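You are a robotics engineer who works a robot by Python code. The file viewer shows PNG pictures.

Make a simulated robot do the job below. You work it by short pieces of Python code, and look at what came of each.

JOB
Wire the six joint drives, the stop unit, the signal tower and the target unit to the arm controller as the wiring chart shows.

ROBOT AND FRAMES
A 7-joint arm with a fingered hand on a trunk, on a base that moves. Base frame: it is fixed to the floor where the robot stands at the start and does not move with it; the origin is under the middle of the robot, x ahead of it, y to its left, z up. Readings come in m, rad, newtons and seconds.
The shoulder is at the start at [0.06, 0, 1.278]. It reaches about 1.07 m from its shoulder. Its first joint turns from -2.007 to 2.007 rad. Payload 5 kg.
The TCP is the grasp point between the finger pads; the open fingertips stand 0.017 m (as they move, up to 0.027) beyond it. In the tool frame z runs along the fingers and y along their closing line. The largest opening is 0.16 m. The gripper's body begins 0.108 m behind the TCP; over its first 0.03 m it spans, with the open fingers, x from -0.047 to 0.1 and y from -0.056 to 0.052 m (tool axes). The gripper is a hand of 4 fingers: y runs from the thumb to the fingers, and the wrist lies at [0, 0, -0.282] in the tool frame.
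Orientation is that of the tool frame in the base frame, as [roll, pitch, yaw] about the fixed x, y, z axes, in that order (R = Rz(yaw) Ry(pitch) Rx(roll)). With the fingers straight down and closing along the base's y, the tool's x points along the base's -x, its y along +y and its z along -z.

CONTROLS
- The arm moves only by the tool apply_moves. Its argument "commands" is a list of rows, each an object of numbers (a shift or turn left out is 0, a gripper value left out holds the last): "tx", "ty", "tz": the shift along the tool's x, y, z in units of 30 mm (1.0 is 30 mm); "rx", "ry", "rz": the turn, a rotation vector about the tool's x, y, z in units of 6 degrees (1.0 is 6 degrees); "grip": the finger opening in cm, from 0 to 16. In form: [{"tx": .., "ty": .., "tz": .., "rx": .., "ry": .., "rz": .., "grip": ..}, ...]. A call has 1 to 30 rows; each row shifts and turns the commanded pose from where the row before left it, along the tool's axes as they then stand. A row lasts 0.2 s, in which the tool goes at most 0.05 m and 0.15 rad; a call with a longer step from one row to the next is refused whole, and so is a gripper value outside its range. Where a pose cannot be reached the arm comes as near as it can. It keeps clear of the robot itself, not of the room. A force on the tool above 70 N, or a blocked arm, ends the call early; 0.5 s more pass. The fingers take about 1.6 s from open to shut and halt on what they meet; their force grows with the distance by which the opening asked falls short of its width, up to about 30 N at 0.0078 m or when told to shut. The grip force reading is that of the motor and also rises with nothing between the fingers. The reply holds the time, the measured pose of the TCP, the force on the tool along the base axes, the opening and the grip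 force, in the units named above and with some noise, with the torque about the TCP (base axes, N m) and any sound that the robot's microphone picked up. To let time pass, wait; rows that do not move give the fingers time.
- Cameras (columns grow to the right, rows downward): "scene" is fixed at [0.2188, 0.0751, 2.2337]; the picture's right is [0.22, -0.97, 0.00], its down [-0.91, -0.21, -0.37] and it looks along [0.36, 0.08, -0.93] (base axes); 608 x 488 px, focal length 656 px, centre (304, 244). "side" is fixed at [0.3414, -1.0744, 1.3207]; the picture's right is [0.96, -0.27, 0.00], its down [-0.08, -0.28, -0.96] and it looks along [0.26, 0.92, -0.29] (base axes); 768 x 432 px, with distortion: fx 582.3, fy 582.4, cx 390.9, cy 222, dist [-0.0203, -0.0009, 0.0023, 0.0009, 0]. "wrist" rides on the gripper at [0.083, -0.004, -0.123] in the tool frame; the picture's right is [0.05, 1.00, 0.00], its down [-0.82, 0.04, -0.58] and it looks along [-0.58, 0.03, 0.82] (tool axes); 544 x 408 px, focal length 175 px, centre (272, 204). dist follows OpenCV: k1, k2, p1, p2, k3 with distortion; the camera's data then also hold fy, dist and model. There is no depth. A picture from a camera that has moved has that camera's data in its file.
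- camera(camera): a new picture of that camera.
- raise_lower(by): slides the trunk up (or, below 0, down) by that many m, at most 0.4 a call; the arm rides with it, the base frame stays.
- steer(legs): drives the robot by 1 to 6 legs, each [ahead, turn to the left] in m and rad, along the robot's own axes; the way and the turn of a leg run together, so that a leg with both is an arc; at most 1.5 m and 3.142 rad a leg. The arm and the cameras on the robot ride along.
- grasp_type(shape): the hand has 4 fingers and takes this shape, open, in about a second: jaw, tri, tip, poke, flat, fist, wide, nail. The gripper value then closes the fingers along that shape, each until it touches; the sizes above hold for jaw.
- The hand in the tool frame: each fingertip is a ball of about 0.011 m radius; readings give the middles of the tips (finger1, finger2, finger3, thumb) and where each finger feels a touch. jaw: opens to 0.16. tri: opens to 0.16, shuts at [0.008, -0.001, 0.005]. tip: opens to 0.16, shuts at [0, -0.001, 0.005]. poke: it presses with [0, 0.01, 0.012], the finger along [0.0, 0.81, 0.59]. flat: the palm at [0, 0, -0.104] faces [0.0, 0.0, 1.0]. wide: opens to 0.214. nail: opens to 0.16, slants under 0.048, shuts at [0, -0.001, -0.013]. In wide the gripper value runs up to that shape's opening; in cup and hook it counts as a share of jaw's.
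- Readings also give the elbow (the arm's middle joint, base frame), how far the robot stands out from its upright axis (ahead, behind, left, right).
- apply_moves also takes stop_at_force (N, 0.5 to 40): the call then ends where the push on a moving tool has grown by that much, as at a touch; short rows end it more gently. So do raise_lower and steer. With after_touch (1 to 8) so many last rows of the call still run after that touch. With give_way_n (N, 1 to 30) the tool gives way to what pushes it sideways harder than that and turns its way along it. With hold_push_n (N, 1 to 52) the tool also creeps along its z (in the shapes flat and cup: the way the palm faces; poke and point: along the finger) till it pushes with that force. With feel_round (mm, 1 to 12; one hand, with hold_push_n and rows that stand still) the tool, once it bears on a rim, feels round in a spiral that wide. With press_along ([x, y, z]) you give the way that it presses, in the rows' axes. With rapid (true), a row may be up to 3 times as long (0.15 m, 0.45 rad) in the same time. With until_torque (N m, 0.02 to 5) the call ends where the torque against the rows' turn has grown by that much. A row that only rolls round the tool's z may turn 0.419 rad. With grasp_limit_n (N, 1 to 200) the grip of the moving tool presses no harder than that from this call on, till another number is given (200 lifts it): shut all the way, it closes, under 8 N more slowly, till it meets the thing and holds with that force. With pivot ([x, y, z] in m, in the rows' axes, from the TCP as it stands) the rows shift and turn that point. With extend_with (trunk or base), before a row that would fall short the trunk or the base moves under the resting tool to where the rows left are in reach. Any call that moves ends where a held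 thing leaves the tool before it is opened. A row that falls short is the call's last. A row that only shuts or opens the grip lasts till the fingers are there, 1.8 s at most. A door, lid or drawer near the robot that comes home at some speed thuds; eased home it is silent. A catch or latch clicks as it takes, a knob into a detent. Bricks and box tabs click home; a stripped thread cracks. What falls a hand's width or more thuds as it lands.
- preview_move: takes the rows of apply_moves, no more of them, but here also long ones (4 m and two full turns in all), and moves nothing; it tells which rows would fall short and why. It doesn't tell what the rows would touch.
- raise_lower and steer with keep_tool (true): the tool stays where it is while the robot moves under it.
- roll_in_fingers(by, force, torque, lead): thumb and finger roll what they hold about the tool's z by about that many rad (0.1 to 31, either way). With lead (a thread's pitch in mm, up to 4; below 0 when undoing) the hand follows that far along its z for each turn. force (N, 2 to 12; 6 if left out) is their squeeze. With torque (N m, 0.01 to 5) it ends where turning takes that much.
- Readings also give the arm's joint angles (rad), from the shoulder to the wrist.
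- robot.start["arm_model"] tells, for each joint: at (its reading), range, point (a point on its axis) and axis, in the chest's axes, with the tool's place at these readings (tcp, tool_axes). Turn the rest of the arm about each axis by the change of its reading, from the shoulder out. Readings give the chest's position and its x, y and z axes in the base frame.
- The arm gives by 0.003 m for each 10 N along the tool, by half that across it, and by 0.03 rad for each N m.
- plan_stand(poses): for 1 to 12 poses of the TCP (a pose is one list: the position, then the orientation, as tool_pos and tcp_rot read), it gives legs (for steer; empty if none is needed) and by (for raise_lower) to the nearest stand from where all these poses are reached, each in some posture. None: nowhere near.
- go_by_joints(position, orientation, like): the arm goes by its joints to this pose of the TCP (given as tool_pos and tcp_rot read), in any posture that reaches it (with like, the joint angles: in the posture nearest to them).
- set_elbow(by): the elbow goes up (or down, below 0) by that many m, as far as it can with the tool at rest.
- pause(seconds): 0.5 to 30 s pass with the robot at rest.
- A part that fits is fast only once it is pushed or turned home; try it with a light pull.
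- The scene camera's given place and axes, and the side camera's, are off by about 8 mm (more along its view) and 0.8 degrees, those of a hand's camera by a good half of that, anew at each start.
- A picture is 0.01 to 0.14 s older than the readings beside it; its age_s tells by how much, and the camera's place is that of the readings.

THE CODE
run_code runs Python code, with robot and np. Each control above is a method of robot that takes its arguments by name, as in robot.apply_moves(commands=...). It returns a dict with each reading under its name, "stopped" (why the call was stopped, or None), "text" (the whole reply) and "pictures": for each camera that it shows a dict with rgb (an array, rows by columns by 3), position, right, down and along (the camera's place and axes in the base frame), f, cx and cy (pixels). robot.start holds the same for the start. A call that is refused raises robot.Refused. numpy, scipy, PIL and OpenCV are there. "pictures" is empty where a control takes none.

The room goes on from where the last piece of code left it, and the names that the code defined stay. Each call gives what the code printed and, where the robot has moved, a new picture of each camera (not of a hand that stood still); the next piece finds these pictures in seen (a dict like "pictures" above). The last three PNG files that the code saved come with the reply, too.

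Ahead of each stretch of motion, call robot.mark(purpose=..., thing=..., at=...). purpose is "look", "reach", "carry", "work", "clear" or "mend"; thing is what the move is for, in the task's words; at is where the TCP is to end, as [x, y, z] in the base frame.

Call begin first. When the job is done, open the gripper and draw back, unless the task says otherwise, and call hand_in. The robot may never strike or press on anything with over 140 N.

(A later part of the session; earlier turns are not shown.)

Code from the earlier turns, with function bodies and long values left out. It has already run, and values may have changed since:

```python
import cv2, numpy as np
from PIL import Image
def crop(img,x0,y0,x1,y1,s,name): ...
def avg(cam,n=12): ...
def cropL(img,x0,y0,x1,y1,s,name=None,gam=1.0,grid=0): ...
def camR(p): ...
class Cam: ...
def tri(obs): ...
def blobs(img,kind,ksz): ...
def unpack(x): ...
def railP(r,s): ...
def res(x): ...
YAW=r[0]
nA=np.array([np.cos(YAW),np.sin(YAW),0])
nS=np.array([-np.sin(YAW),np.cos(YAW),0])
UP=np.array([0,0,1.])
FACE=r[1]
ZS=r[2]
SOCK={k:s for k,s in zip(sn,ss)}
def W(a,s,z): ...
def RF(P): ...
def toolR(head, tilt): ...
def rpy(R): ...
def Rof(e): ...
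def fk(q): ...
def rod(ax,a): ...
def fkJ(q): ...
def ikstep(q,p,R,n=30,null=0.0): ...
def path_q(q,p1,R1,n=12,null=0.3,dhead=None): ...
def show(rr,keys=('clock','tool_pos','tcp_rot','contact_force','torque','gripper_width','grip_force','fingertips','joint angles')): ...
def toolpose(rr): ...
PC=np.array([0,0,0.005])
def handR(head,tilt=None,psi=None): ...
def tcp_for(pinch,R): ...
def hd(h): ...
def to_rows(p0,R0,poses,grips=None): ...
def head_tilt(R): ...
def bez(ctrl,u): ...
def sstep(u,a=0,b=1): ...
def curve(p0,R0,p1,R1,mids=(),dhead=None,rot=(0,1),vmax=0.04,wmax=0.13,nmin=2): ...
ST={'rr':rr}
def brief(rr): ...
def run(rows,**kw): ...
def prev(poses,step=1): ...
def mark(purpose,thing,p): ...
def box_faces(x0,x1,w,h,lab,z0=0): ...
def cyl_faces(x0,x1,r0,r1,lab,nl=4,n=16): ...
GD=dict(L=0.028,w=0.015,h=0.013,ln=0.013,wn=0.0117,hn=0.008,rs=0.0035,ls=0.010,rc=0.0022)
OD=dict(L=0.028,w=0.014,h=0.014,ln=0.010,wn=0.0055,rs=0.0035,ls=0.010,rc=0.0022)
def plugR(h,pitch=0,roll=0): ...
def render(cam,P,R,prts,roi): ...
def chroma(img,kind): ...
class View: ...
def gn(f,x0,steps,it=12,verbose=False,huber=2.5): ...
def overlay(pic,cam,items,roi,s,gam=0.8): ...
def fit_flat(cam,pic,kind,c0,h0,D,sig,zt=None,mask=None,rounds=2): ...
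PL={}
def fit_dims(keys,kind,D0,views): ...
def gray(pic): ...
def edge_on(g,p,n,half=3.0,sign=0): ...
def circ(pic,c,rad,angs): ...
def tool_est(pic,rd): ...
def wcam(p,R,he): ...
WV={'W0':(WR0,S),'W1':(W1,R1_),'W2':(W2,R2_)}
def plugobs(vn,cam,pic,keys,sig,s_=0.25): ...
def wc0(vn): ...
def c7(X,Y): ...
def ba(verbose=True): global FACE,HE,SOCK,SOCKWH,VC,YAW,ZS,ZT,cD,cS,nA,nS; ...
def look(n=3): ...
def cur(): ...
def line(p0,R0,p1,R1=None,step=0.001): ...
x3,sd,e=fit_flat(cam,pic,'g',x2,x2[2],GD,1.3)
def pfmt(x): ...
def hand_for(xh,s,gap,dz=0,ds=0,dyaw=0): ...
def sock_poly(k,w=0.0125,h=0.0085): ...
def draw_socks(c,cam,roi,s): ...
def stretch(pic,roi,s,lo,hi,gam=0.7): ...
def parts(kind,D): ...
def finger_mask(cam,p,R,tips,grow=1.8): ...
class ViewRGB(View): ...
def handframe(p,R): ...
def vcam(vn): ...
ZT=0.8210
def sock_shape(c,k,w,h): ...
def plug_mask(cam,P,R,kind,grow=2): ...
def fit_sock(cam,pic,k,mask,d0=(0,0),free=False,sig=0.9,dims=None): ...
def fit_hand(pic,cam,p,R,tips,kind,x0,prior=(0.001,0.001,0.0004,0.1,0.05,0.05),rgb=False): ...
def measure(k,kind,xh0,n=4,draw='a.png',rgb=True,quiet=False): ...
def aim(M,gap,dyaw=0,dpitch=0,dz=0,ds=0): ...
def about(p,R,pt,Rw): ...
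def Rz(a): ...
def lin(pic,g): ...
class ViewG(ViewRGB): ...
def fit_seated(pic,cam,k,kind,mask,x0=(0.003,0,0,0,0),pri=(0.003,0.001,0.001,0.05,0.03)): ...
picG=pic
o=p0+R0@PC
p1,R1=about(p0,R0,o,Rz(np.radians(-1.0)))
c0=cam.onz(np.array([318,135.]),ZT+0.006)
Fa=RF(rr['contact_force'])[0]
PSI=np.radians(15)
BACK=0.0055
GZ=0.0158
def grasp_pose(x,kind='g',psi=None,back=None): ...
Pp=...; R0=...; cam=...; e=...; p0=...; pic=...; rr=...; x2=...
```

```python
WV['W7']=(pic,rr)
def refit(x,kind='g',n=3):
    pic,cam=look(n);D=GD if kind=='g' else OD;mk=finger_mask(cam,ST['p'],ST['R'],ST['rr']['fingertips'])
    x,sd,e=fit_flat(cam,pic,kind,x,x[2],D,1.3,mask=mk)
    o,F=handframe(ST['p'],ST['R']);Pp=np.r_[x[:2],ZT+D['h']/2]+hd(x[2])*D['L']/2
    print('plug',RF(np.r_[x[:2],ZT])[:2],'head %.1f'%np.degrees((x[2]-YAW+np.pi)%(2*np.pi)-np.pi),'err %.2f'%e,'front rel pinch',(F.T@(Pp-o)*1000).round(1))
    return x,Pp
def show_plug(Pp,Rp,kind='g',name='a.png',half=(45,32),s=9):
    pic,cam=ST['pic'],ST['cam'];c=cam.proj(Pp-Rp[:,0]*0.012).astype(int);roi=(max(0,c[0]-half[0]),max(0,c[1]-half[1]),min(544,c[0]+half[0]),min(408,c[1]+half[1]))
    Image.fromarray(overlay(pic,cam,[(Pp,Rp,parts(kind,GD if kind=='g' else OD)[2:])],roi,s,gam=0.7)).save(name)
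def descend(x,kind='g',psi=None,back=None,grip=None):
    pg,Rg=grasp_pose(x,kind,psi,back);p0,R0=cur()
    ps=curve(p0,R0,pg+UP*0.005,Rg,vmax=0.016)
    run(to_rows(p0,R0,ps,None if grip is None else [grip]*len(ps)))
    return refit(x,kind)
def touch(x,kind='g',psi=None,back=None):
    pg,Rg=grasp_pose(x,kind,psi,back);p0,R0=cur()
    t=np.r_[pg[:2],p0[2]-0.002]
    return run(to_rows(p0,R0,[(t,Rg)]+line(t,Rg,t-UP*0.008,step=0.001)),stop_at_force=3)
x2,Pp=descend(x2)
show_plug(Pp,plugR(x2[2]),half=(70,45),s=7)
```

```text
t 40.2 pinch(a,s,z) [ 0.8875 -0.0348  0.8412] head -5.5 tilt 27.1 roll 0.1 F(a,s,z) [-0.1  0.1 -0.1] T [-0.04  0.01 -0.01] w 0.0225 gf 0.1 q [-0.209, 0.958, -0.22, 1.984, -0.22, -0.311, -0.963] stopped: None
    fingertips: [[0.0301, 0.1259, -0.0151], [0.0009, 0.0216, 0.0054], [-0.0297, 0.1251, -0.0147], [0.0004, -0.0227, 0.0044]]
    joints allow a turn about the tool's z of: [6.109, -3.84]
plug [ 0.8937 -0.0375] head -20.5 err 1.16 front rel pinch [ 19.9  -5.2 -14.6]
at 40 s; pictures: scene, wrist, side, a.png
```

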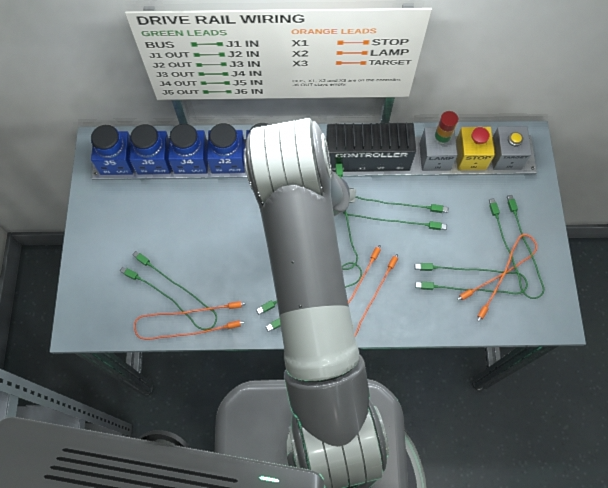

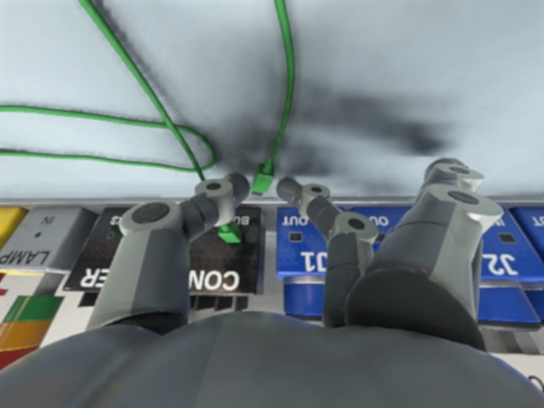

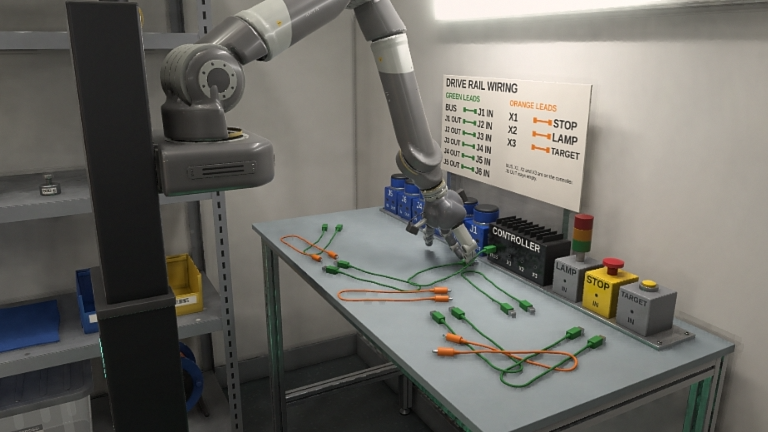

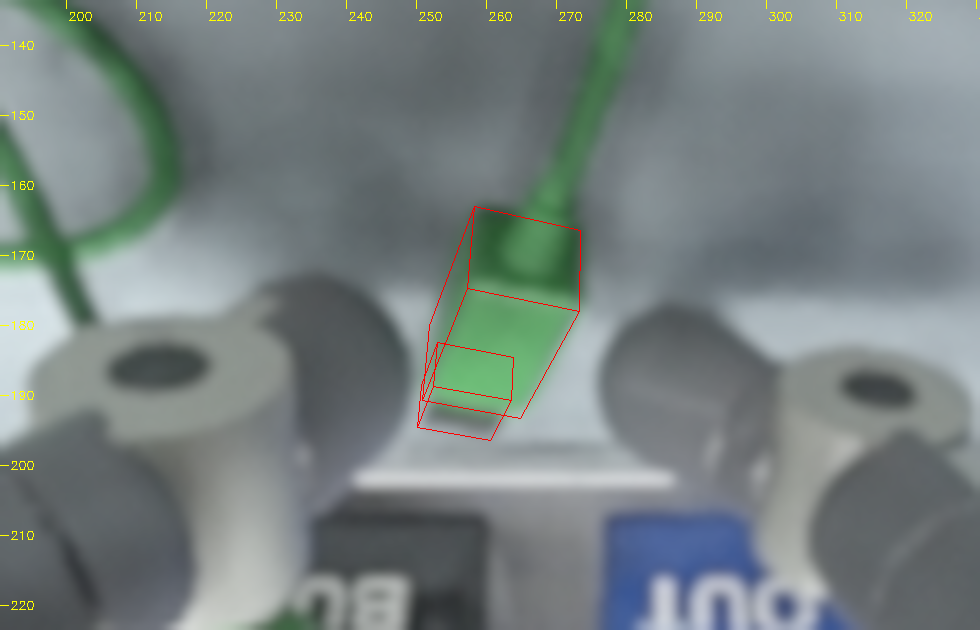

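```python
WV['W8']=(ST['pic'],ST['rr'])
def refit_touch(x,kind='g'):
    pic,cam=look(3);D=GD if kind=='g' else OD;mk=finger_mask(cam,ST['p'],ST['R'],ST['rr']['fingertips']);o,F=handframe(ST['p'],ST['R']);zt=o[2]-GZ
    x,sd,e=fit_flat(cam,pic,kind,x,x[2],D,1.3,mask=mk,zt=zt);Pp=np.r_[x[:2],zt+D['h']/2]+hd(x[2])*D['L']/2
    xh=np.r_[F.T@(Pp-o),(x[2]-head_tilt(ST['R'])[0]+np.pi)%(2*np.pi)-np.pi,0,0]
    print('table %.4f'%zt,pfmt(xh),'err %.2f'%e);return x,xh
rr=touch(x2)
x2,xh0=refit_touch(x2)
if abs(xh0[0]-0.0186)<0.0016:
    rr=run([dict(grip=0.0),dict()],grasp_limit_n=7.5)
    pic,cam=look();show_plug(*[f for f in ((lambda o,F:(o+F@xh0[:3],F@plugR(*xh0[3:])))(*handframe(ST['p'],ST['R'])))],s=10)
```

```text
t 42.2 pinch(a,s,z) [ 0.8886 -0.0344  0.8351] head -5.5 tilt 27.1 roll 0.0 F(a,s,z) [ 0.5 -0.1  0.6] T [ 0.    0.01 -0.01] w 0.0234 gf 0.1 q [-0.209, 0.974, -0.222, 1.976, -0.216, -0.318, -0.962] stopped: stopped in row 8: the force on the tool changed by as much as was asked; the commanded pose now lies on the row's line, as far along as the tool got
    fingertips: [[0.0301, 0.1259, -0.0151], [0.0009, 0.0216, 0.0054], [-0.0297, 0.1251, -0.0147], [-0.0001, -0.0246, 0.0028]]
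    joints allow a turn about the tool's z of: [6.109, -3.84]
    stopped in row 8: the force on the tool changed by as much as was asked; the commanded pose now lies on the row's line, as far along as the tool got
table 0.8201 fwd 21.5 left -4.1 up -9.5 mm, yaw -14.8 pitch 0.0 roll 0.0 err 1.15
at 42 s; pictures: scene, wrist, side
```

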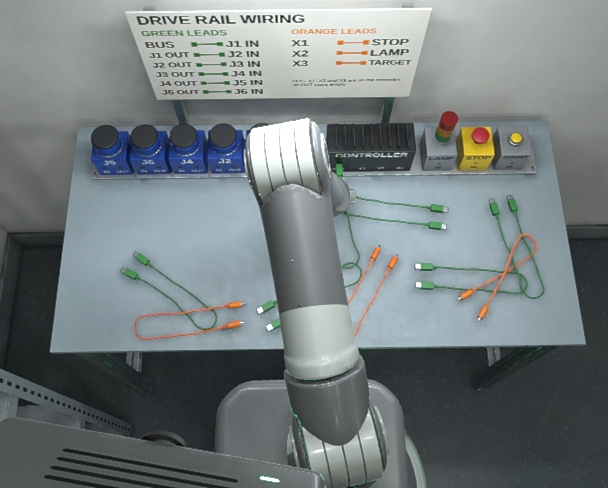

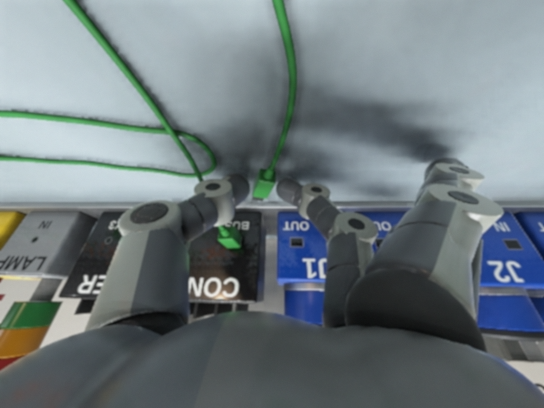

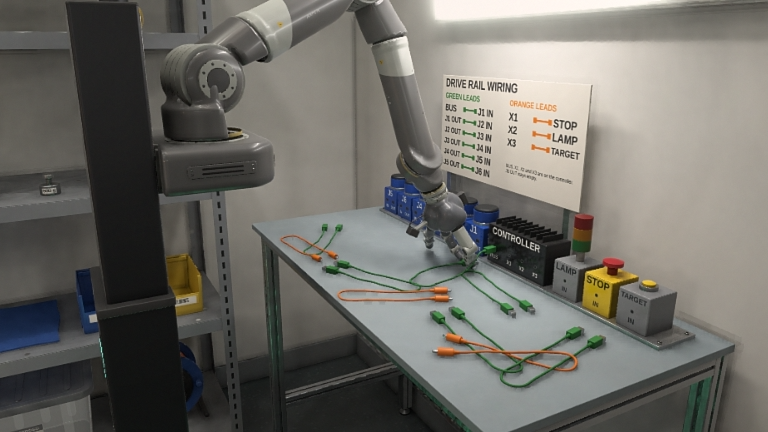

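```python
ZT=0.8203
FRONT=0.0192
def settle_and_close(x,xh,lim=7.5,front=None):
    p0,R0=cur();o,F=handframe(p0,R0);Rp=plugR(*xh[3:]);q=Rp.T@xh[:3]   # front centre along/across the plug
    d=F@(Rp[:,0]*(q[0]-(FRONT if front is None else front))+Rp[:,1]*q[1]*0.7);d[2]=-0.0004
    xh=xh.copy();xh[:2]-=(F.T@d)[:2]
    rows=to_rows(p0,R0,[(p0+d*0.6,R0),(p0+d,R0)]) if np.linalg.norm(d)>0.0009 else []
    rr=run(rows+[dict(grip=0.0),dict()],grasp_limit_n=lim);return xh
xh0=settle_and_close(x2,xh0)
pic,cam=look();o,F=handframe(ST['p'],ST['R']);print(pfmt(xh0))
show_plug(o+F@xh0[:3],F@plugR(*xh0[3:]),s=10)
```

```text
t 44.1 pinch(a,s,z) [ 0.8909 -0.037   0.8365] head -5.7 tilt 27.0 roll -0.2 F(a,s,z) [-1.6 -0.4  3.4] T [ 0.03  0.03 -0.03] w 0.0088 gf 7.5 q [-0.209, 0.976, -0.222, 1.969, -0.218, -0.309, -0.962] stopped: None
    mean force: [-0.97, -1.93, 3.19]
    fingertips: [[0.0299, 0.1092, -0.0029], [0.0002, 0.0148, 0.0055], [-0.0296, 0.1075, -0.0003], [-0.0003, -0.0188, 0.0048]]
    touch: [[0.0356, 0.1108, 0.0049], [0.0008, 0.0056, 0.0062], -, [0.0011, -0.011, 0.0114]]
    joints allow a turn about the tool's z of: [6.109, -3.84]
fwd 18.7 left -4.4 up -9.5 mm, yaw -14.8 pitch 0.0 roll 0.0
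at 44 s; pictures: scene, wrist, side, a.png
```

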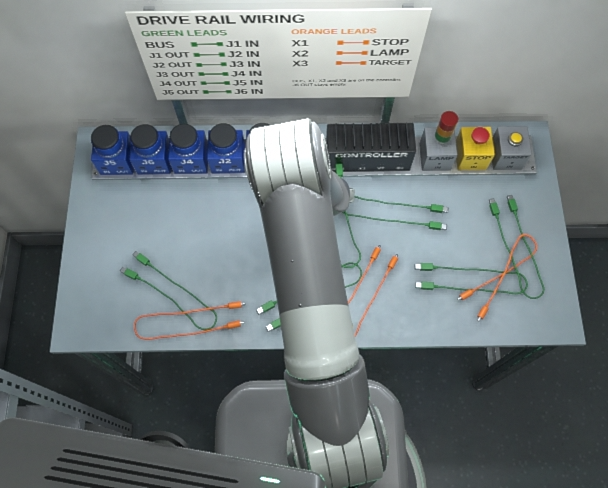

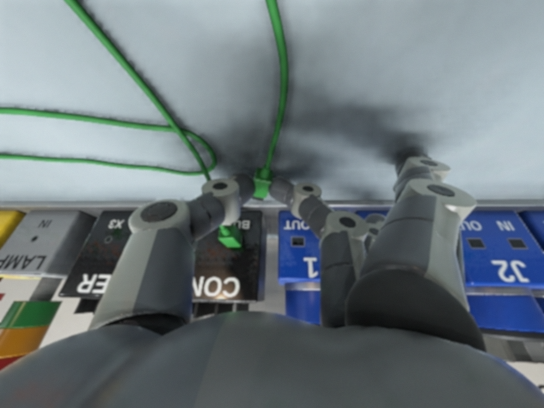

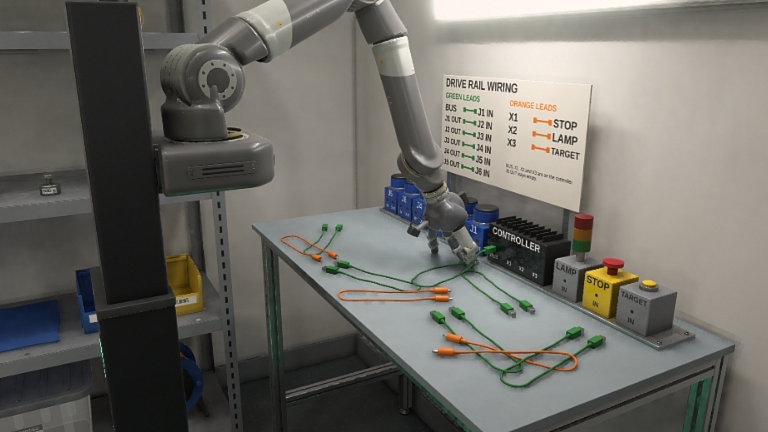

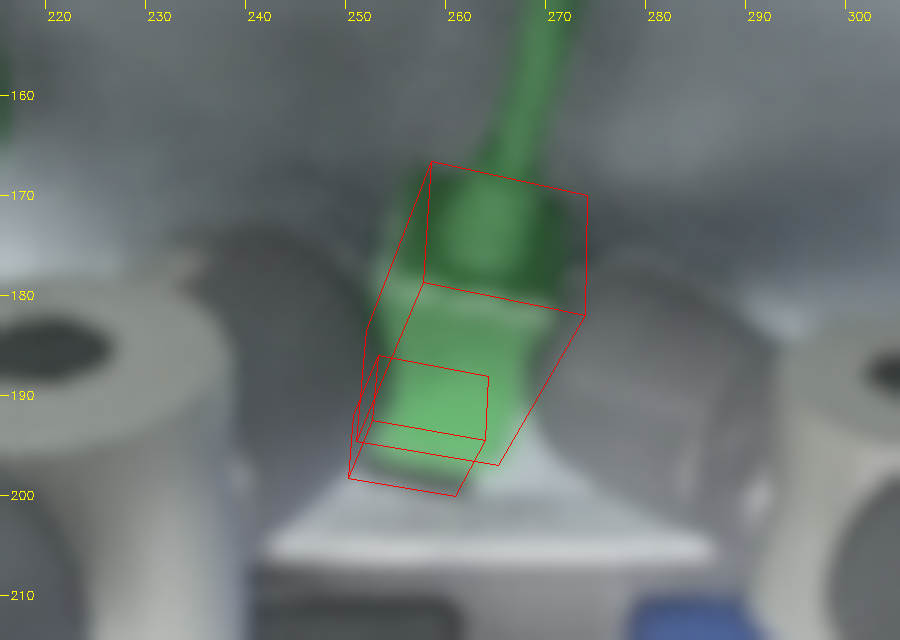

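```python
p0,R0=cur()
mark('mend','green lead, second plug',p0)
rr=run(to_rows(p0,R0,[(p0+UP*0.0008,R0)]*2,[1.95,1.95]))
x2,xh0=refit_touch(x2)
o,F=handframe(ST['p'],ST['R']);show_plug(o+F@xh0[:3],F@plugR(*xh0[3:]),s=10)
```

```text
t 45.8 pinch(a,s,z) [ 0.8924 -0.0365  0.8368] head -5.4 tilt 27.0 roll 0.1 F(a,s,z) [-0.4  0.5  0.3] T [-0.01 -0.04 -0.03] w 0.0211 gf 0.1 q [-0.199, 0.974, -0.213, 1.965, -0.23, -0.304, -0.963] stopped: None
    fingertips: [[0.0302, 0.1227, -0.0124], [-0.0005, 0.0197, 0.0062], [-0.0303, 0.1237, -0.0144], [0.0004, -0.0225, 0.0048]]
    joints allow a turn about the tool's z of: [6.109, -3.84]
table 0.8217 fwd 19.4 left -2.9 up -9.5 mm, yaw -9.7 pitch 0.0 roll 0.0 err 1.36
at 46 s; pictures: scene, wrist, side, a.png
```

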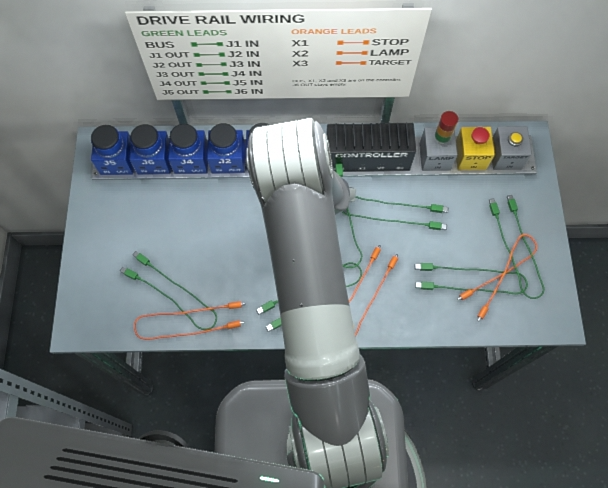

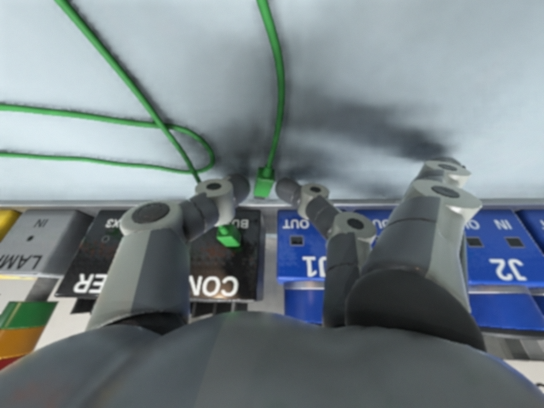

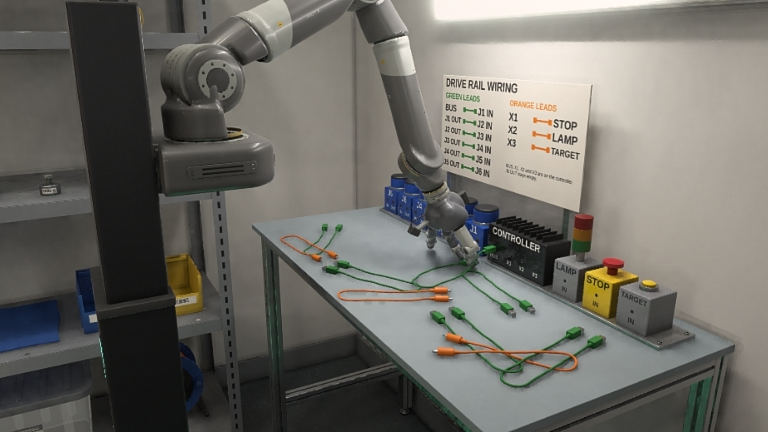

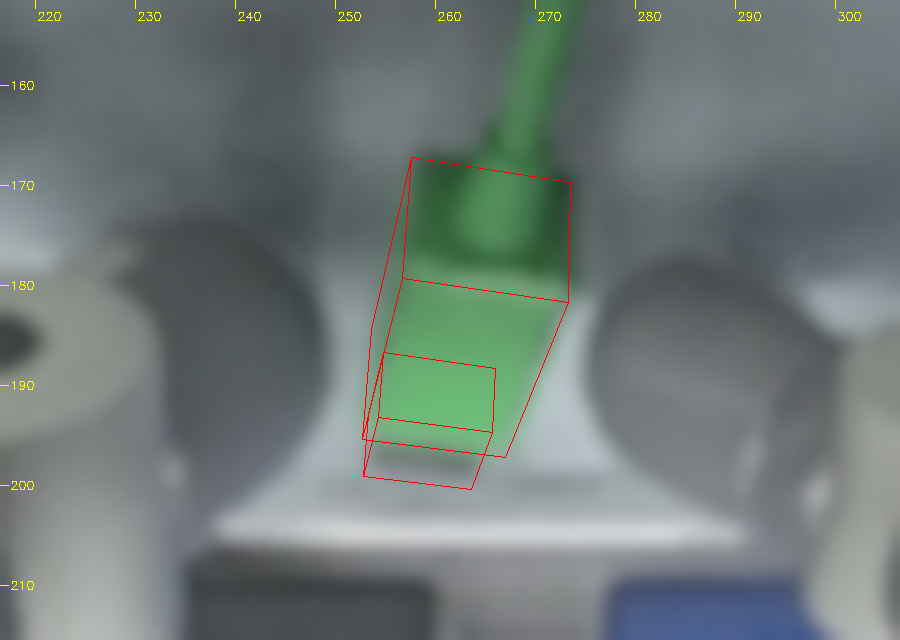

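```python
_ff=fit_flat
def fit_flat2(cam,pic,kind,c0,h0,D,sig=1.3,zt=None,mask=None):
    zt=ZT if zt is None else zt;x,sd,e=_ff(cam,pic,kind,c0,h0,D,sig,zt=zt,mask=mask);pr=parts(kind,D)
    def pose(x): return np.r_[x[:2],zt+D['h']/2]+hd(x[2])*D['L']/2,plugR(x[2])
    v=ViewG(cam,pic,kind,*pose(x),D,sig=1.0,pad=3,mask=mask);st=max(3e-4,0.35*np.linalg.norm(pose(x)[0]-cam.C)/cam.intr[0])
    x1,sd,e=gn(lambda x:v.res(*pose(x),pr),x,[st,st,st/0.015])
    return x1,sd,e
def refit_touch(x,kind='g',lift=0.0):
    pic,cam=look(3);D=GD if kind=='g' else OD;mk=finger_mask(cam,ST['p'],ST['R'],ST['rr']['fingertips']);o,F=handframe(ST['p'],ST['R']);zt=o[2]-GZ-lift
    x,sd,e=fit_flat2(cam,pic,kind,x,x[2],D,1.3,mask=mk,zt=zt);Pp=np.r_[x[:2],zt+D['h']/2]+hd(x[2])*D['L']/2
    xh=np.r_[F.T@(Pp-o),(x[2]-head_tilt(ST['R'])[0]+np.pi)%(2*np.pi)-np.pi,0,0]
    q=plugR(*xh[3:]).T@xh[:3]
    print('table %.4f'%zt,pfmt(xh),'along %.1f across %.1f'%(q[0]*1000,q[1]*1000),'err %.2f'%e);return x,xh
def refit(x,kind='g',n=3):
    pic,cam=look(n);D=GD if kind=='g' else OD;mk=finger_mask(cam,ST['p'],ST['R'],ST['rr']['fingertips'])
    x,sd,e=fit_flat2(cam,pic,kind,x,x[2],D,1.3,mask=mk)
    o,F=handframe(ST['p'],ST['R']);Pp=np.r_[x[:2],ZT+D['h']/2]+hd(x[2])*D['L']/2
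    print('plug',RF(np.r_[x[:2],ZT])[:2],'head %.1f'%np.degrees((x[2]-YAW+np.pi)%(2*np.pi)-np.pi),'err %.2f'%e,'front rel pinch',(F.T@(Pp-o)*1000).round(1))
    return x,Pp
x2,xh0=refit_touch(x2,lift=0.0005)
# the first grasp, for comparison
p,R,c=vcam('W4');o,F=handframe(p,R);xx,_,e=fit_flat2(c,WV['W4'][0],'g',x3,x3[2],GD,zt=o[2]-GZ,mask=finger_mask(c,p,R,WV['W4'][1]['fingertips']))
print('first grasp',plugR(xx[2]).T@(np.r_[xx[:2],0]+hd(xx[2])*GD['L']/2-o)*1000,np.degrees(xx[2]-head_tilt(R)[0]))
BIAS=0.0004
def settle_and_close(xh,lim=7.5,front=None,psi=None,dz=0.0):
    p0,R0=cur();o,F=handframe(p0,R0);Rp=plugR(*xh[3:]);q=Rp.T@xh[:3];front=FRONT if front is None else front;psi=PSI if psi is None else psi
    d=F@(Rp[:,0]*(q[0]-front)+Rp[:,1]*(q[1]+BIAS));d[2]=dz;dy=xh[3]+psi
    p1,R1=about(p0,R0,o,Rz(dy));p1=p1+d
    rows=to_rows(p0,R0,line(p0,R0,p1,R1,step=max(np.linalg.norm(p1-p0)/2,1e-4)))
    rr=run(rows+[dict(grip=0.0),dict()],grasp_limit_n=lim)
    return np.r_[plugR(-psi)@np.array([front,-BIAS,q[2]]),-psi,0,0]
PSI=np.radians(14.5)
xh0=settle_and_close(xh0)
pic,cam=look();o,F=handframe(ST['p'],ST['R']);print(pfmt(xh0))
show_plug(o+F@xh0[:3],F@plugR(*xh0[3:]),s=10)
```

```text
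table 0.8212 fwd 17.8 left -2.6 up -10.0 mm, yaw -10.8 pitch 0.0 roll 0.0 along 18.0 across 0.8 err 2.16
first grasp [  18.8885   -0.4799 -836.3921] -7.282992334140021
t 47.5 pinch(a,s,z) [ 0.89   -0.0337  0.8377] head -1.8 tilt 27.0 roll -0.1 F(a,s,z) [-0.5 -0.4  0.8] T [ 0.01  0.01 -0.01] w 0.0109 gf 7.1 q [-0.169, 0.969, -0.192, 1.97, -0.284, -0.323, -0.984] stopped: None
    mean force: [-0.58, -0.2, 0.36]
    fingertips: [[0.0299, 0.1146, -0.0044], [-0.0012, 0.0159, 0.0064], [-0.0303, 0.1141, -0.0059], [0.0003, -0.0168, 0.0039]]
    touch: [-, [0.0016, 0.0081, 0.0067], -, [0.0001, -0.0082, 0.0081]]
    joints allow a turn about the tool's z of: [6.109, -3.84]
fwd 18.5 left -5.2 up -10.0 mm, yaw -14.5 pitch 0.0 roll 0.0
at 48 s; pictures: scene, wrist, side, a.png
```

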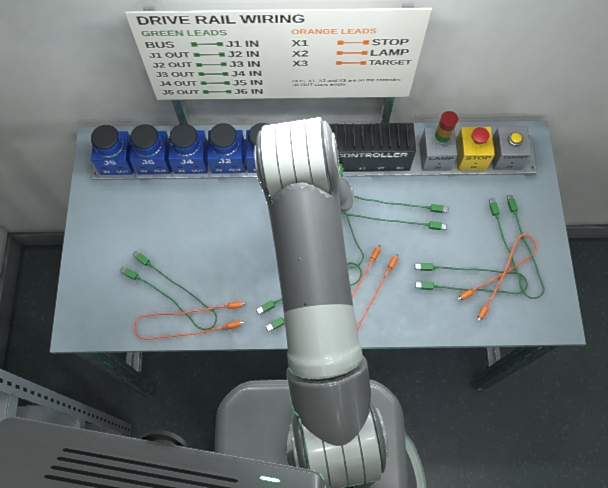

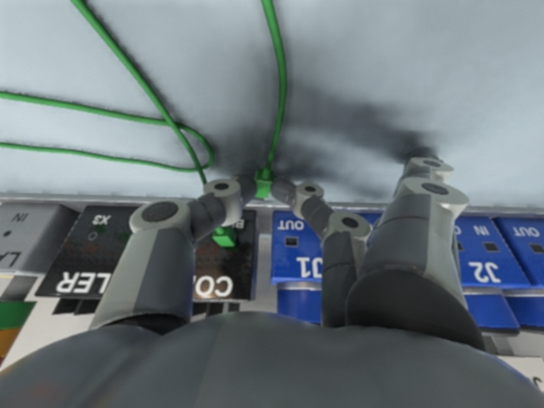

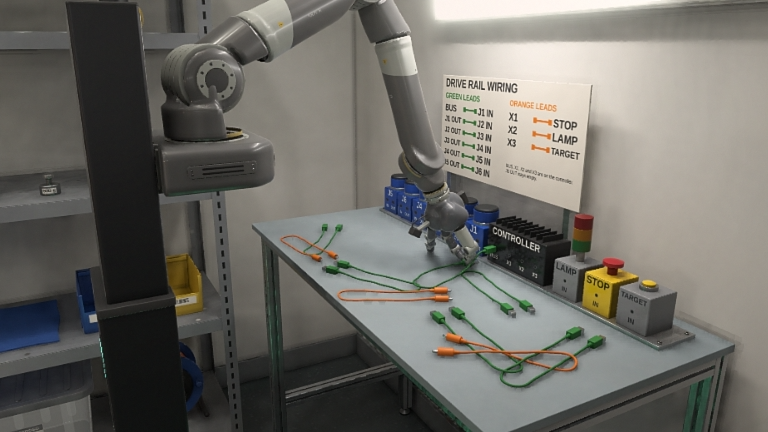

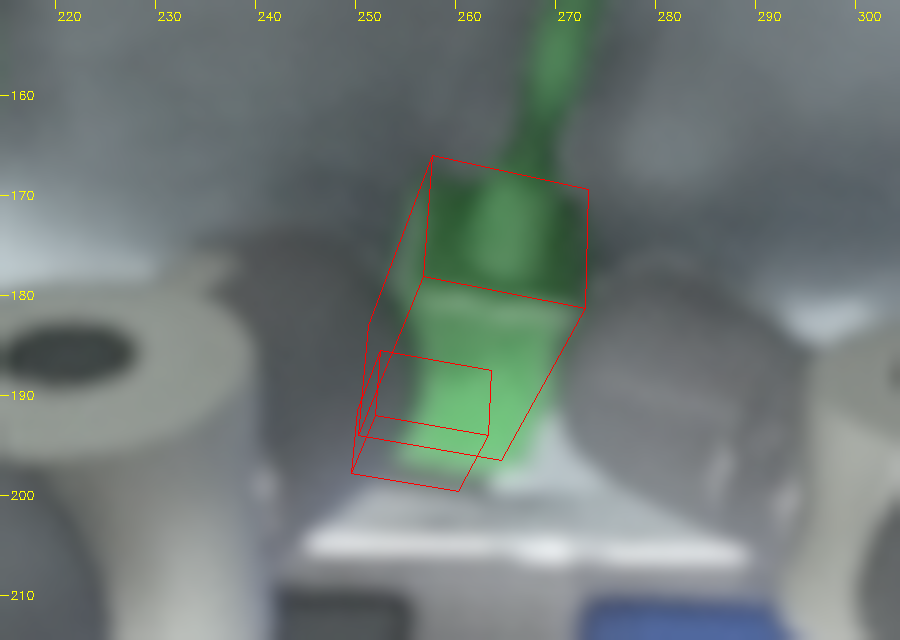

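```python
def fit_hand(pic,cam,p,R,tips,kind,x0,prior=(0.0015,0.001,0.0005,0.1,0.04,0.08),rgb=True):
    D=GD if kind=='g' else OD;pr=parts(kind,D);x=np.array(x0,float);x0=x.copy();sp=np.array(prior,float)
    if kind=='o': sp[5]=1e-4
    o,F=handframe(p,R);mask=finger_mask(cam,p,R,tips,1.3)
    pose=lambda x:(o+F@x[:3],F@plugR(*x[3:]))
    def prior_r(x):
        q=plugR(*x0[3:]).T@(np.array([0,0,-0.003])-x0[:3]);d=x[:3]+plugR(*x[3:])@q-np.array([0,0,-0.003])
        return np.r_[d,x[3:]-x0[3:]]/sp*6
    for k in range(3):
        v=(ViewG if k else View)(cam,pic,kind,*pose(x),D,sig=1.0 if k else 1.3,pad=3 if k else 5,mask=mask)
        x,sd,e=gn(lambda x:np.r_[v.res(*pose(x),pr),prior_r(x)],x,[3e-4]*3+[0.015,0.02,0.04 if kind=='g' else 1e-4],huber=3)
    return x,sd,e,pose(x),v
def inhand(xh0,kind='g',name='a.png'):
    pic,cam=look(4);x,sd,e,(Pp,Rp),v=fit_hand(pic,cam,ST['p'],ST['R'],ST['rr']['fingertips'],kind,xh0);print('in hand',pfmt(x),'err %.2f'%e)
    roi=(240,160,286,210);Image.fromarray(np.hstack([stretch(pic,roi,11,10,200),overlay(pic,cam,[(Pp,Rp,parts(kind,GD if kind=='g' else OD)[2:])],roi,11,gam=0.7)])).save(name)
    ST['ref']=pic;return x
p0,R0=cur()
mark('carry','green lead to J1 IN',tcp_for(W(FACE-0.035,SOCK['J1I'],ZS+0.01),handR(YAW)))
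rr=run(to_rows(p0,R0,[(p0+UP*z-nA*b,R0) for z,b in((0.003,0),(0.009,0.001),(0.015,0.004),(0.018,0.006))]))
xh=inhand(np.array([0.0205,-0.003,-0.0098,-0.14,0,0]))
```

```text
t 48.8 pinch(a,s,z) [ 0.8849 -0.034   0.8542] head -1.8 tilt 27.0 roll -0.1 F(a,s,z) [ 0.2 -0.6 -0.1] T [0.02 0.01 0.01] w 0.0111 gf 7.5 q [-0.166, 0.92, -0.19, 2.007, -0.3, -0.307, -0.988] stopped: None
    fingertips: [[0.0297, 0.0996, 0.0035], [-0.0012, 0.0159, 0.0064], [-0.0296, 0.0953, 0.0043], [0.0003, -0.0168, 0.0039]]
    touch: [-, [0.002, 0.008, 0.007], -, [-0.0006, -0.0077, 0.0087]]
    joints allow a turn about the tool's z of: [6.109, -3.84]
in hand fwd 19.4 left -3.9 up -8.7 mm, yaw -10.5 pitch 3.8 roll -0.2 err 2.17
at 49 s; pictures: scene, wrist, side, a.png
```

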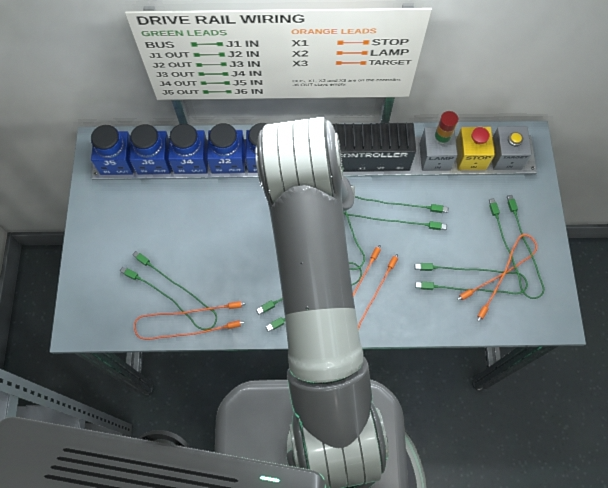

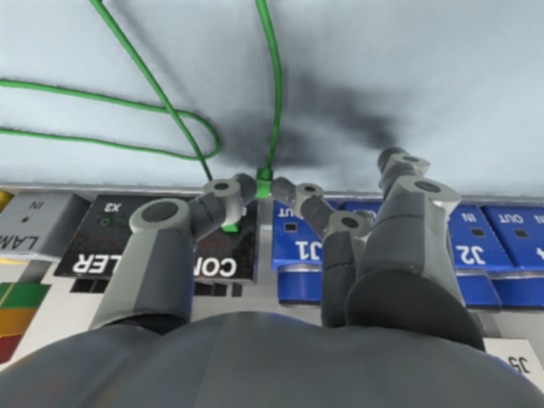

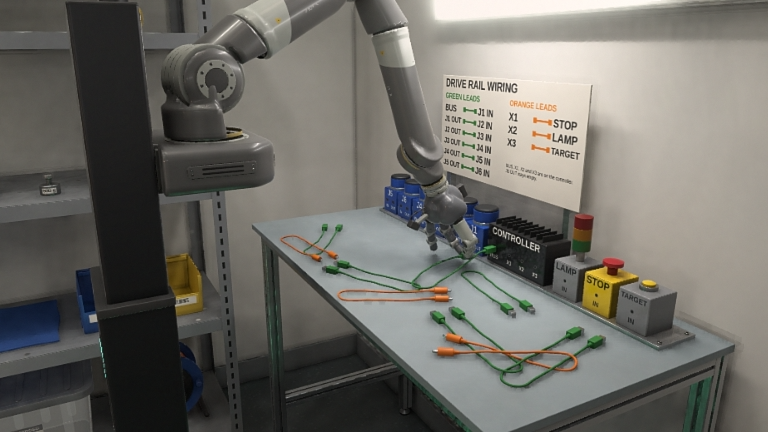

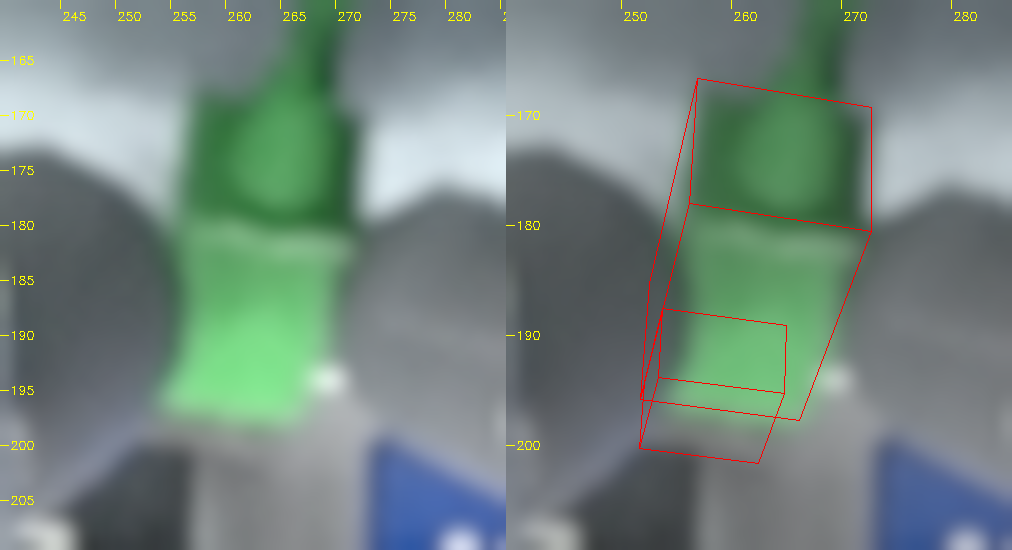

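```python
xh=np.array([0.0203,-0.003,-0.0095,np.radians(-8.5),0,0])
ZS=0.8660
p0,R0=cur();p1,R1=hand_for(xh,SOCK['J1I'],0.020)
path=curve(p0,R0,p1,R1,mids=[p1-nA*0.012-nS*0.02+UP*0.002],vmax=0.02)
rr=run(to_rows(p0,R0,path))
pic,cam=look(4); print('want',RF(p1+R1@PC),'is',RF(ST['p']+ST['R']@PC))
WV['W9']=(pic,rr)
M=measure('J1I','g',xh)
cropL(pic['f32'],240,160,286,218,16,'b.png',gam=0.7,grid=5)
```

```text
t 50.5 pinch(a,s,z) [0.8941 0.0332 0.8762] head 8.5 tilt 27.0 roll 0.1 F(a,s,z) [-0.1 -0.3 -0.6] T [-0.01 -0.05 -0.04] w 0.0109 gf 7.1 q [-0.192, 0.871, -0.119, 1.991, -0.408, -0.248, -1.031] stopped: None
    fingertips: [[0.03, 0.096, 0.0041], [-0.0012, 0.0159, 0.0064], [-0.0305, 0.0945, 0.0031], [0.0, -0.0186, 0.0035]]
    touch: [-, [0.0025, 0.0081, 0.0069], -, [0.001, -0.0083, 0.0078]]
    joints allow a turn about the tool's z of: [6.109, -3.84]
want [0.8945 0.0342 0.8755] is [0.8942 0.0333 0.8766]
hand fwd 20.5 left -3.5 up -8.9 mm, yaw -9.9 pitch 2.0 roll 0.0 2.65 | sock d [-0.75  0.57] +- [0.02 0.03] 1.17
socket - tip (a,s,z) mm [20.03  1.01 -1.67] plug yaw -1.6 pitch 2.2 idle gap 30.0 thumb gap 38.3
at 51 s; pictures: scene, wrist, side, a.png, b.png
```

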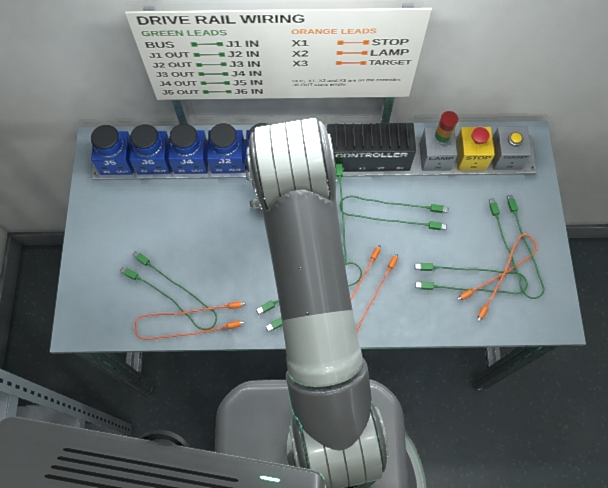

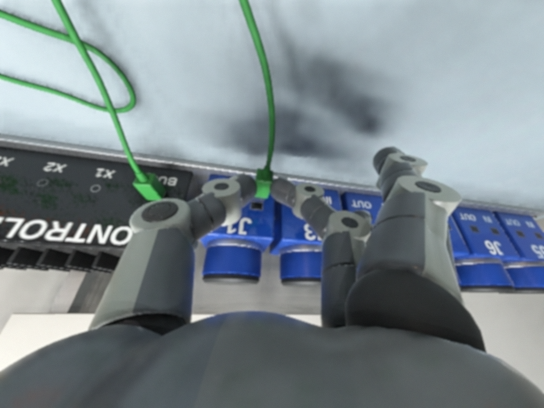

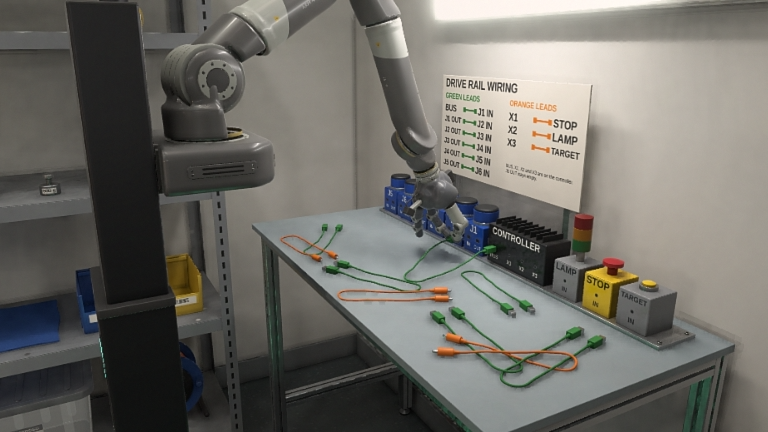

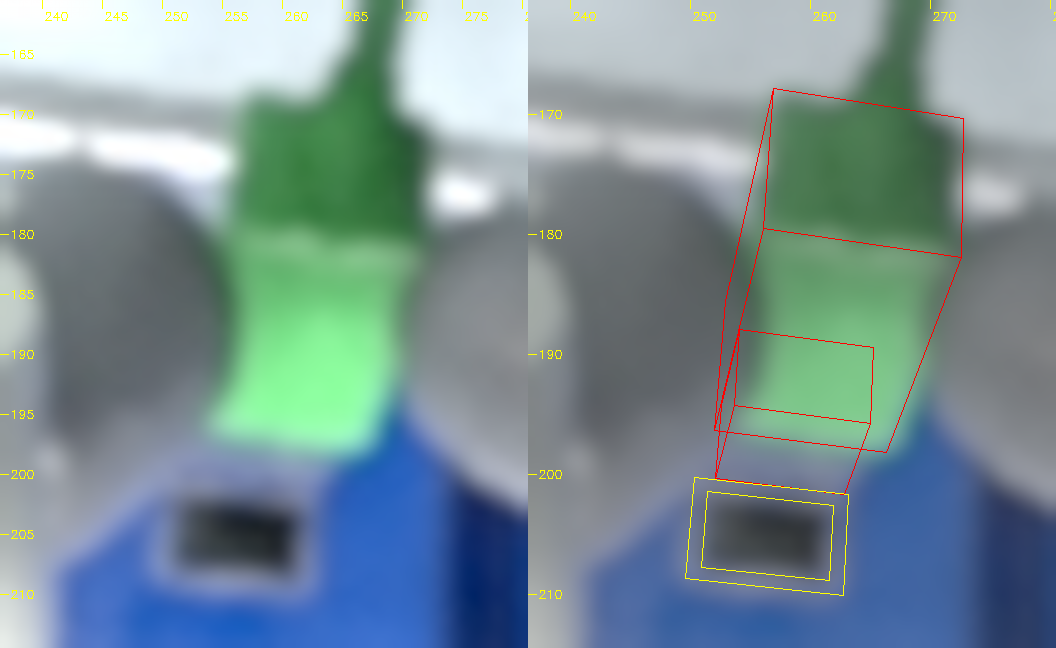

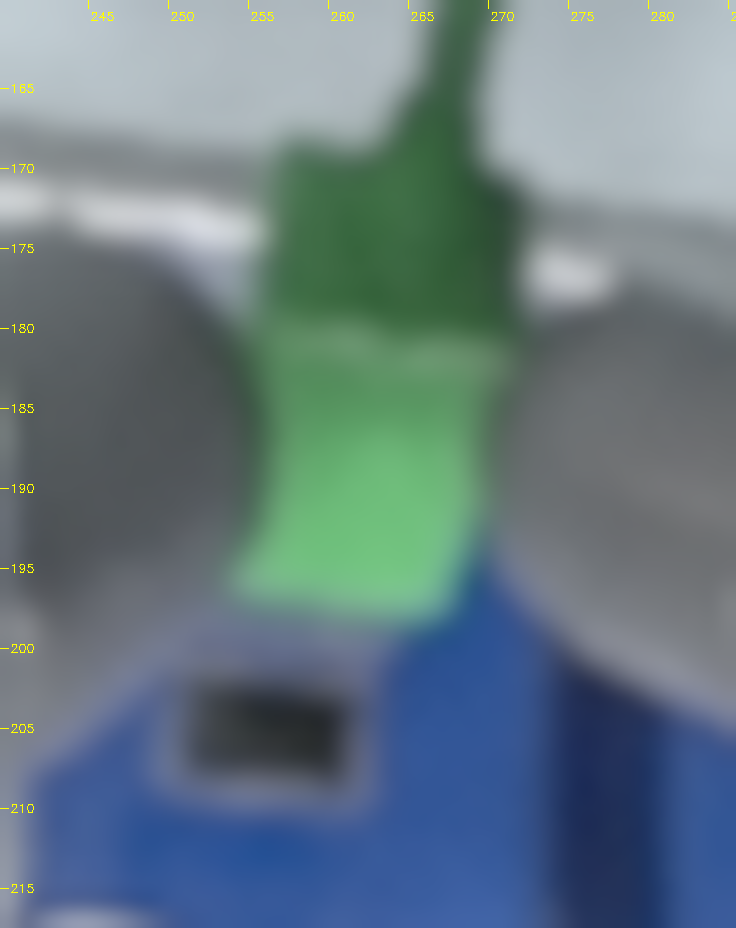

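```python
def box_faces2(x0,x1,w,h):  # top split in strips so that shadows across it don't bias the edges
    F=box_faces(x0,x1,w,h,1);return F
class ViewC:
    gam=1.6
    def __init__(s,cam,pic,kind,P,R,D,sig=1.3,pad=3,mask=None):
        s.cam=cam;s.sig=sig;s.kind=kind;L=D['L'];w=D['w']/2;h=D['h']/2
        pts=np.array([(x,y,z) for x in(-L,0) for y in(-w,w) for z in(-h,h)]);uv=cam.proj(P+pts@R.T);H,Wd=pic['rgb'].shape[:2]
        x0,y0=np.maximum(np.floor(uv.min(0)).astype(int)-pad-6,0);x1,y1=np.minimum(np.ceil(uv.max(0)).astype(int)+pad+7,[Wd,H]);s.roi=(int(x0),int(y0),int(x1),int(y1))
        m=np.zeros((y1-y0,x1-x0),np.uint8);cv2.fillConvexPoly(m,cv2.convexHull(np.round(uv-[x0,y0]).astype(np.int32)),1)
        el=lambda r_:cv2.getStructuringElement(cv2.MORPH_ELLIPSE,(2*r_+1,2*r_+1))
        s.m=cv2.dilate(m,el(pad))>0
        I=255*(pic['f32'][y0:y1,x0:x1]/255)**s.gam;R_,G,B=I[...,0],I[...,1],I[...,2]
        if kind=='g':
            out=((cv2.dilate(m,el(2))==0)&(G<np.maximum(R_,B)+1)).astype(np.float32);bl=lambda a:cv2.GaussianBlur(a.astype(np.float32),(0,0),2.5)
            lam=np.clip((bl((G-R_)*(B-R_)*out)+0.5*8)/(bl((B-R_)**2*out)+8),0.1,0.7);c=G-(1-lam)*R_-lam*B;k0=8
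        else:
            c=R_-1.3*G+0.3*B;k0=12
        if mask is not None: s.m&=mask[y0:y1,x0:x1]
        amp=cv2.GaussianBlur(cv2.dilate(np.maximum(c,0).astype(np.float32),el(3)),(0,0),1.5)
        s.y=c[s.m];s.wt=(1/(amp+k0))[s.m]*25
        yy,xx=np.nonzero(s.m);ax=cam.proj(P)-cam.proj(P-R[:,0]*L);ln_=np.linalg.norm(ax);ax/=ln_;c0=cam.proj(P-R[:,0]*L/2)-[x0,y0]
        s.U=((xx-c0[0])*ax[0]+(yy-c0[1])*ax[1])/10;s.V=(-(xx-c0[0])*ax[1]+(yy-c0[1])*ax[0])/10
    def res(s,P,R,prts,cam=None,sig=None):
        lab=render(cam or s.cam,P,R,prts,s.roi);x0,y0,x1,y1=s.roi;cols=[];reg=[];main=[]
        for l in np.flatnonzero(np.bincount(lab.ravel()))[1:]:
            if (s.kind=='g' and 7<=l<=12) or (s.kind=='o' and 12<=l<=14): continue
            c=cv2.GaussianBlur(cv2.resize((lab==l).astype(np.float32),(x1-x0,y1-y0),interpolation=cv2.INTER_AREA),(0,0),sig or s.sig)[s.m]
            main.append(len(cols));cols.append(c);reg.append(0.002)
            if c.sum()>25:
                u=s.U-(c*s.U).sum()/c.sum();v=s.V-(c*s.V).sum()/c.sum();cols+=[c*u,c*v];reg+=[0.1,0.15]
                if l==1 and s.kind=='g': cols+=[c*np.tanh(u*4),c*u*u];reg+=[0.15,0.25]
        A=np.column_stack(cols);Aw=A*s.wt[:,None];Hh=Aw.T@Aw+np.diag(np.square(reg))
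        n=len(main);Hh[np.ix_(main,main)]+=0.02*(np.eye(n)-1/n)*(1 if s.kind=='g' else 0.3)
        co=np.linalg.solve(Hh,Aw.T@(s.y*s.wt));s.fit=A@co
        return (s.fit-s.y)*s.wt
    def img(s,sc=10):
        a=np.zeros(s.m.shape);b=a.copy();a[s.m]=s.y*s.wt*9+30;b[s.m]=s.fit*s.wt*9+30
        return cv2.resize(np.clip(np.hstack([a,b]),0,255).astype(np.uint8),None,fx=sc,fy=sc,interpolation=cv2.INTER_NEAREST)
its=[]
for vn,x_ in(('W2',PL['gD2']),('W3',x3),('W4',x3),('W7',None),('W8',None)):
    p,R,c=vcam(vn);mk=finger_mask(c,p,R,WV[vn][1]['fingertips'],1.3)
    if x_ is None: x_=np.r_[W(0.893,-0.037,0)[:2],YAW-0.36]
    xx,_,e=fit_flat2(c,WV[vn][0],'g',x_,x_[2],GD,mask=mk);P=np.r_[xx[:2],ZT+GD['h']/2]+hd(xx[2])*GD['L']/2
    its.append((ViewC(c,WV[vn][0],'g',P,plugR(xx[2]),GD,mask=mk),P,xx[2]))
def f(x):
    D=dict(GD,L=x[0],w=x[1],rs=x[2]);pr=parts('g',D)
    return np.concatenate([v.res(P+hd(h)*(x[4+3*i]+(D['L']-GD['L'])/2)+hd(h+np.pi/2)*x[5+3*i],plugR(h+x[6+3*i]),pr,sig=x[3]) for i,(v,P,h) in enumerate(its)])
x,sd,e=gn(f,np.r_[GD['L'],GD['w'],GD['rs'],1.3,np.zeros(15)],[3e-4]*3+[0.08]+[3e-4,3e-4,0.015]*5)
print(x[:3]*1000,x[3],e);print(x[4:].reshape(-1,3)*[1000,1000,57.3]);xC=x
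ims=[v.img(5) for v,_,_ in its];Hh=max(i.shape[0] for i in ims);Image.fromarray(np.hstack([np.pad(i,((0,Hh-i.shape[0]),(0,0))) for i in ims[1:]])).save('a.png')
```

```text
[27.4093 13.956   3.2773] 1.4260633300412906 0.6200035264605271
[[ 0.4507  0.0946  0.0474]
 [ 0.9601 -0.1161 -0.3478]
 [ 0.872   0.1053  0.1907]
 [ 0.5969  0.1657  0.8678]
 [ 1.1026  0.0225  0.2403]]
at 51 s; pictures: a.png
```

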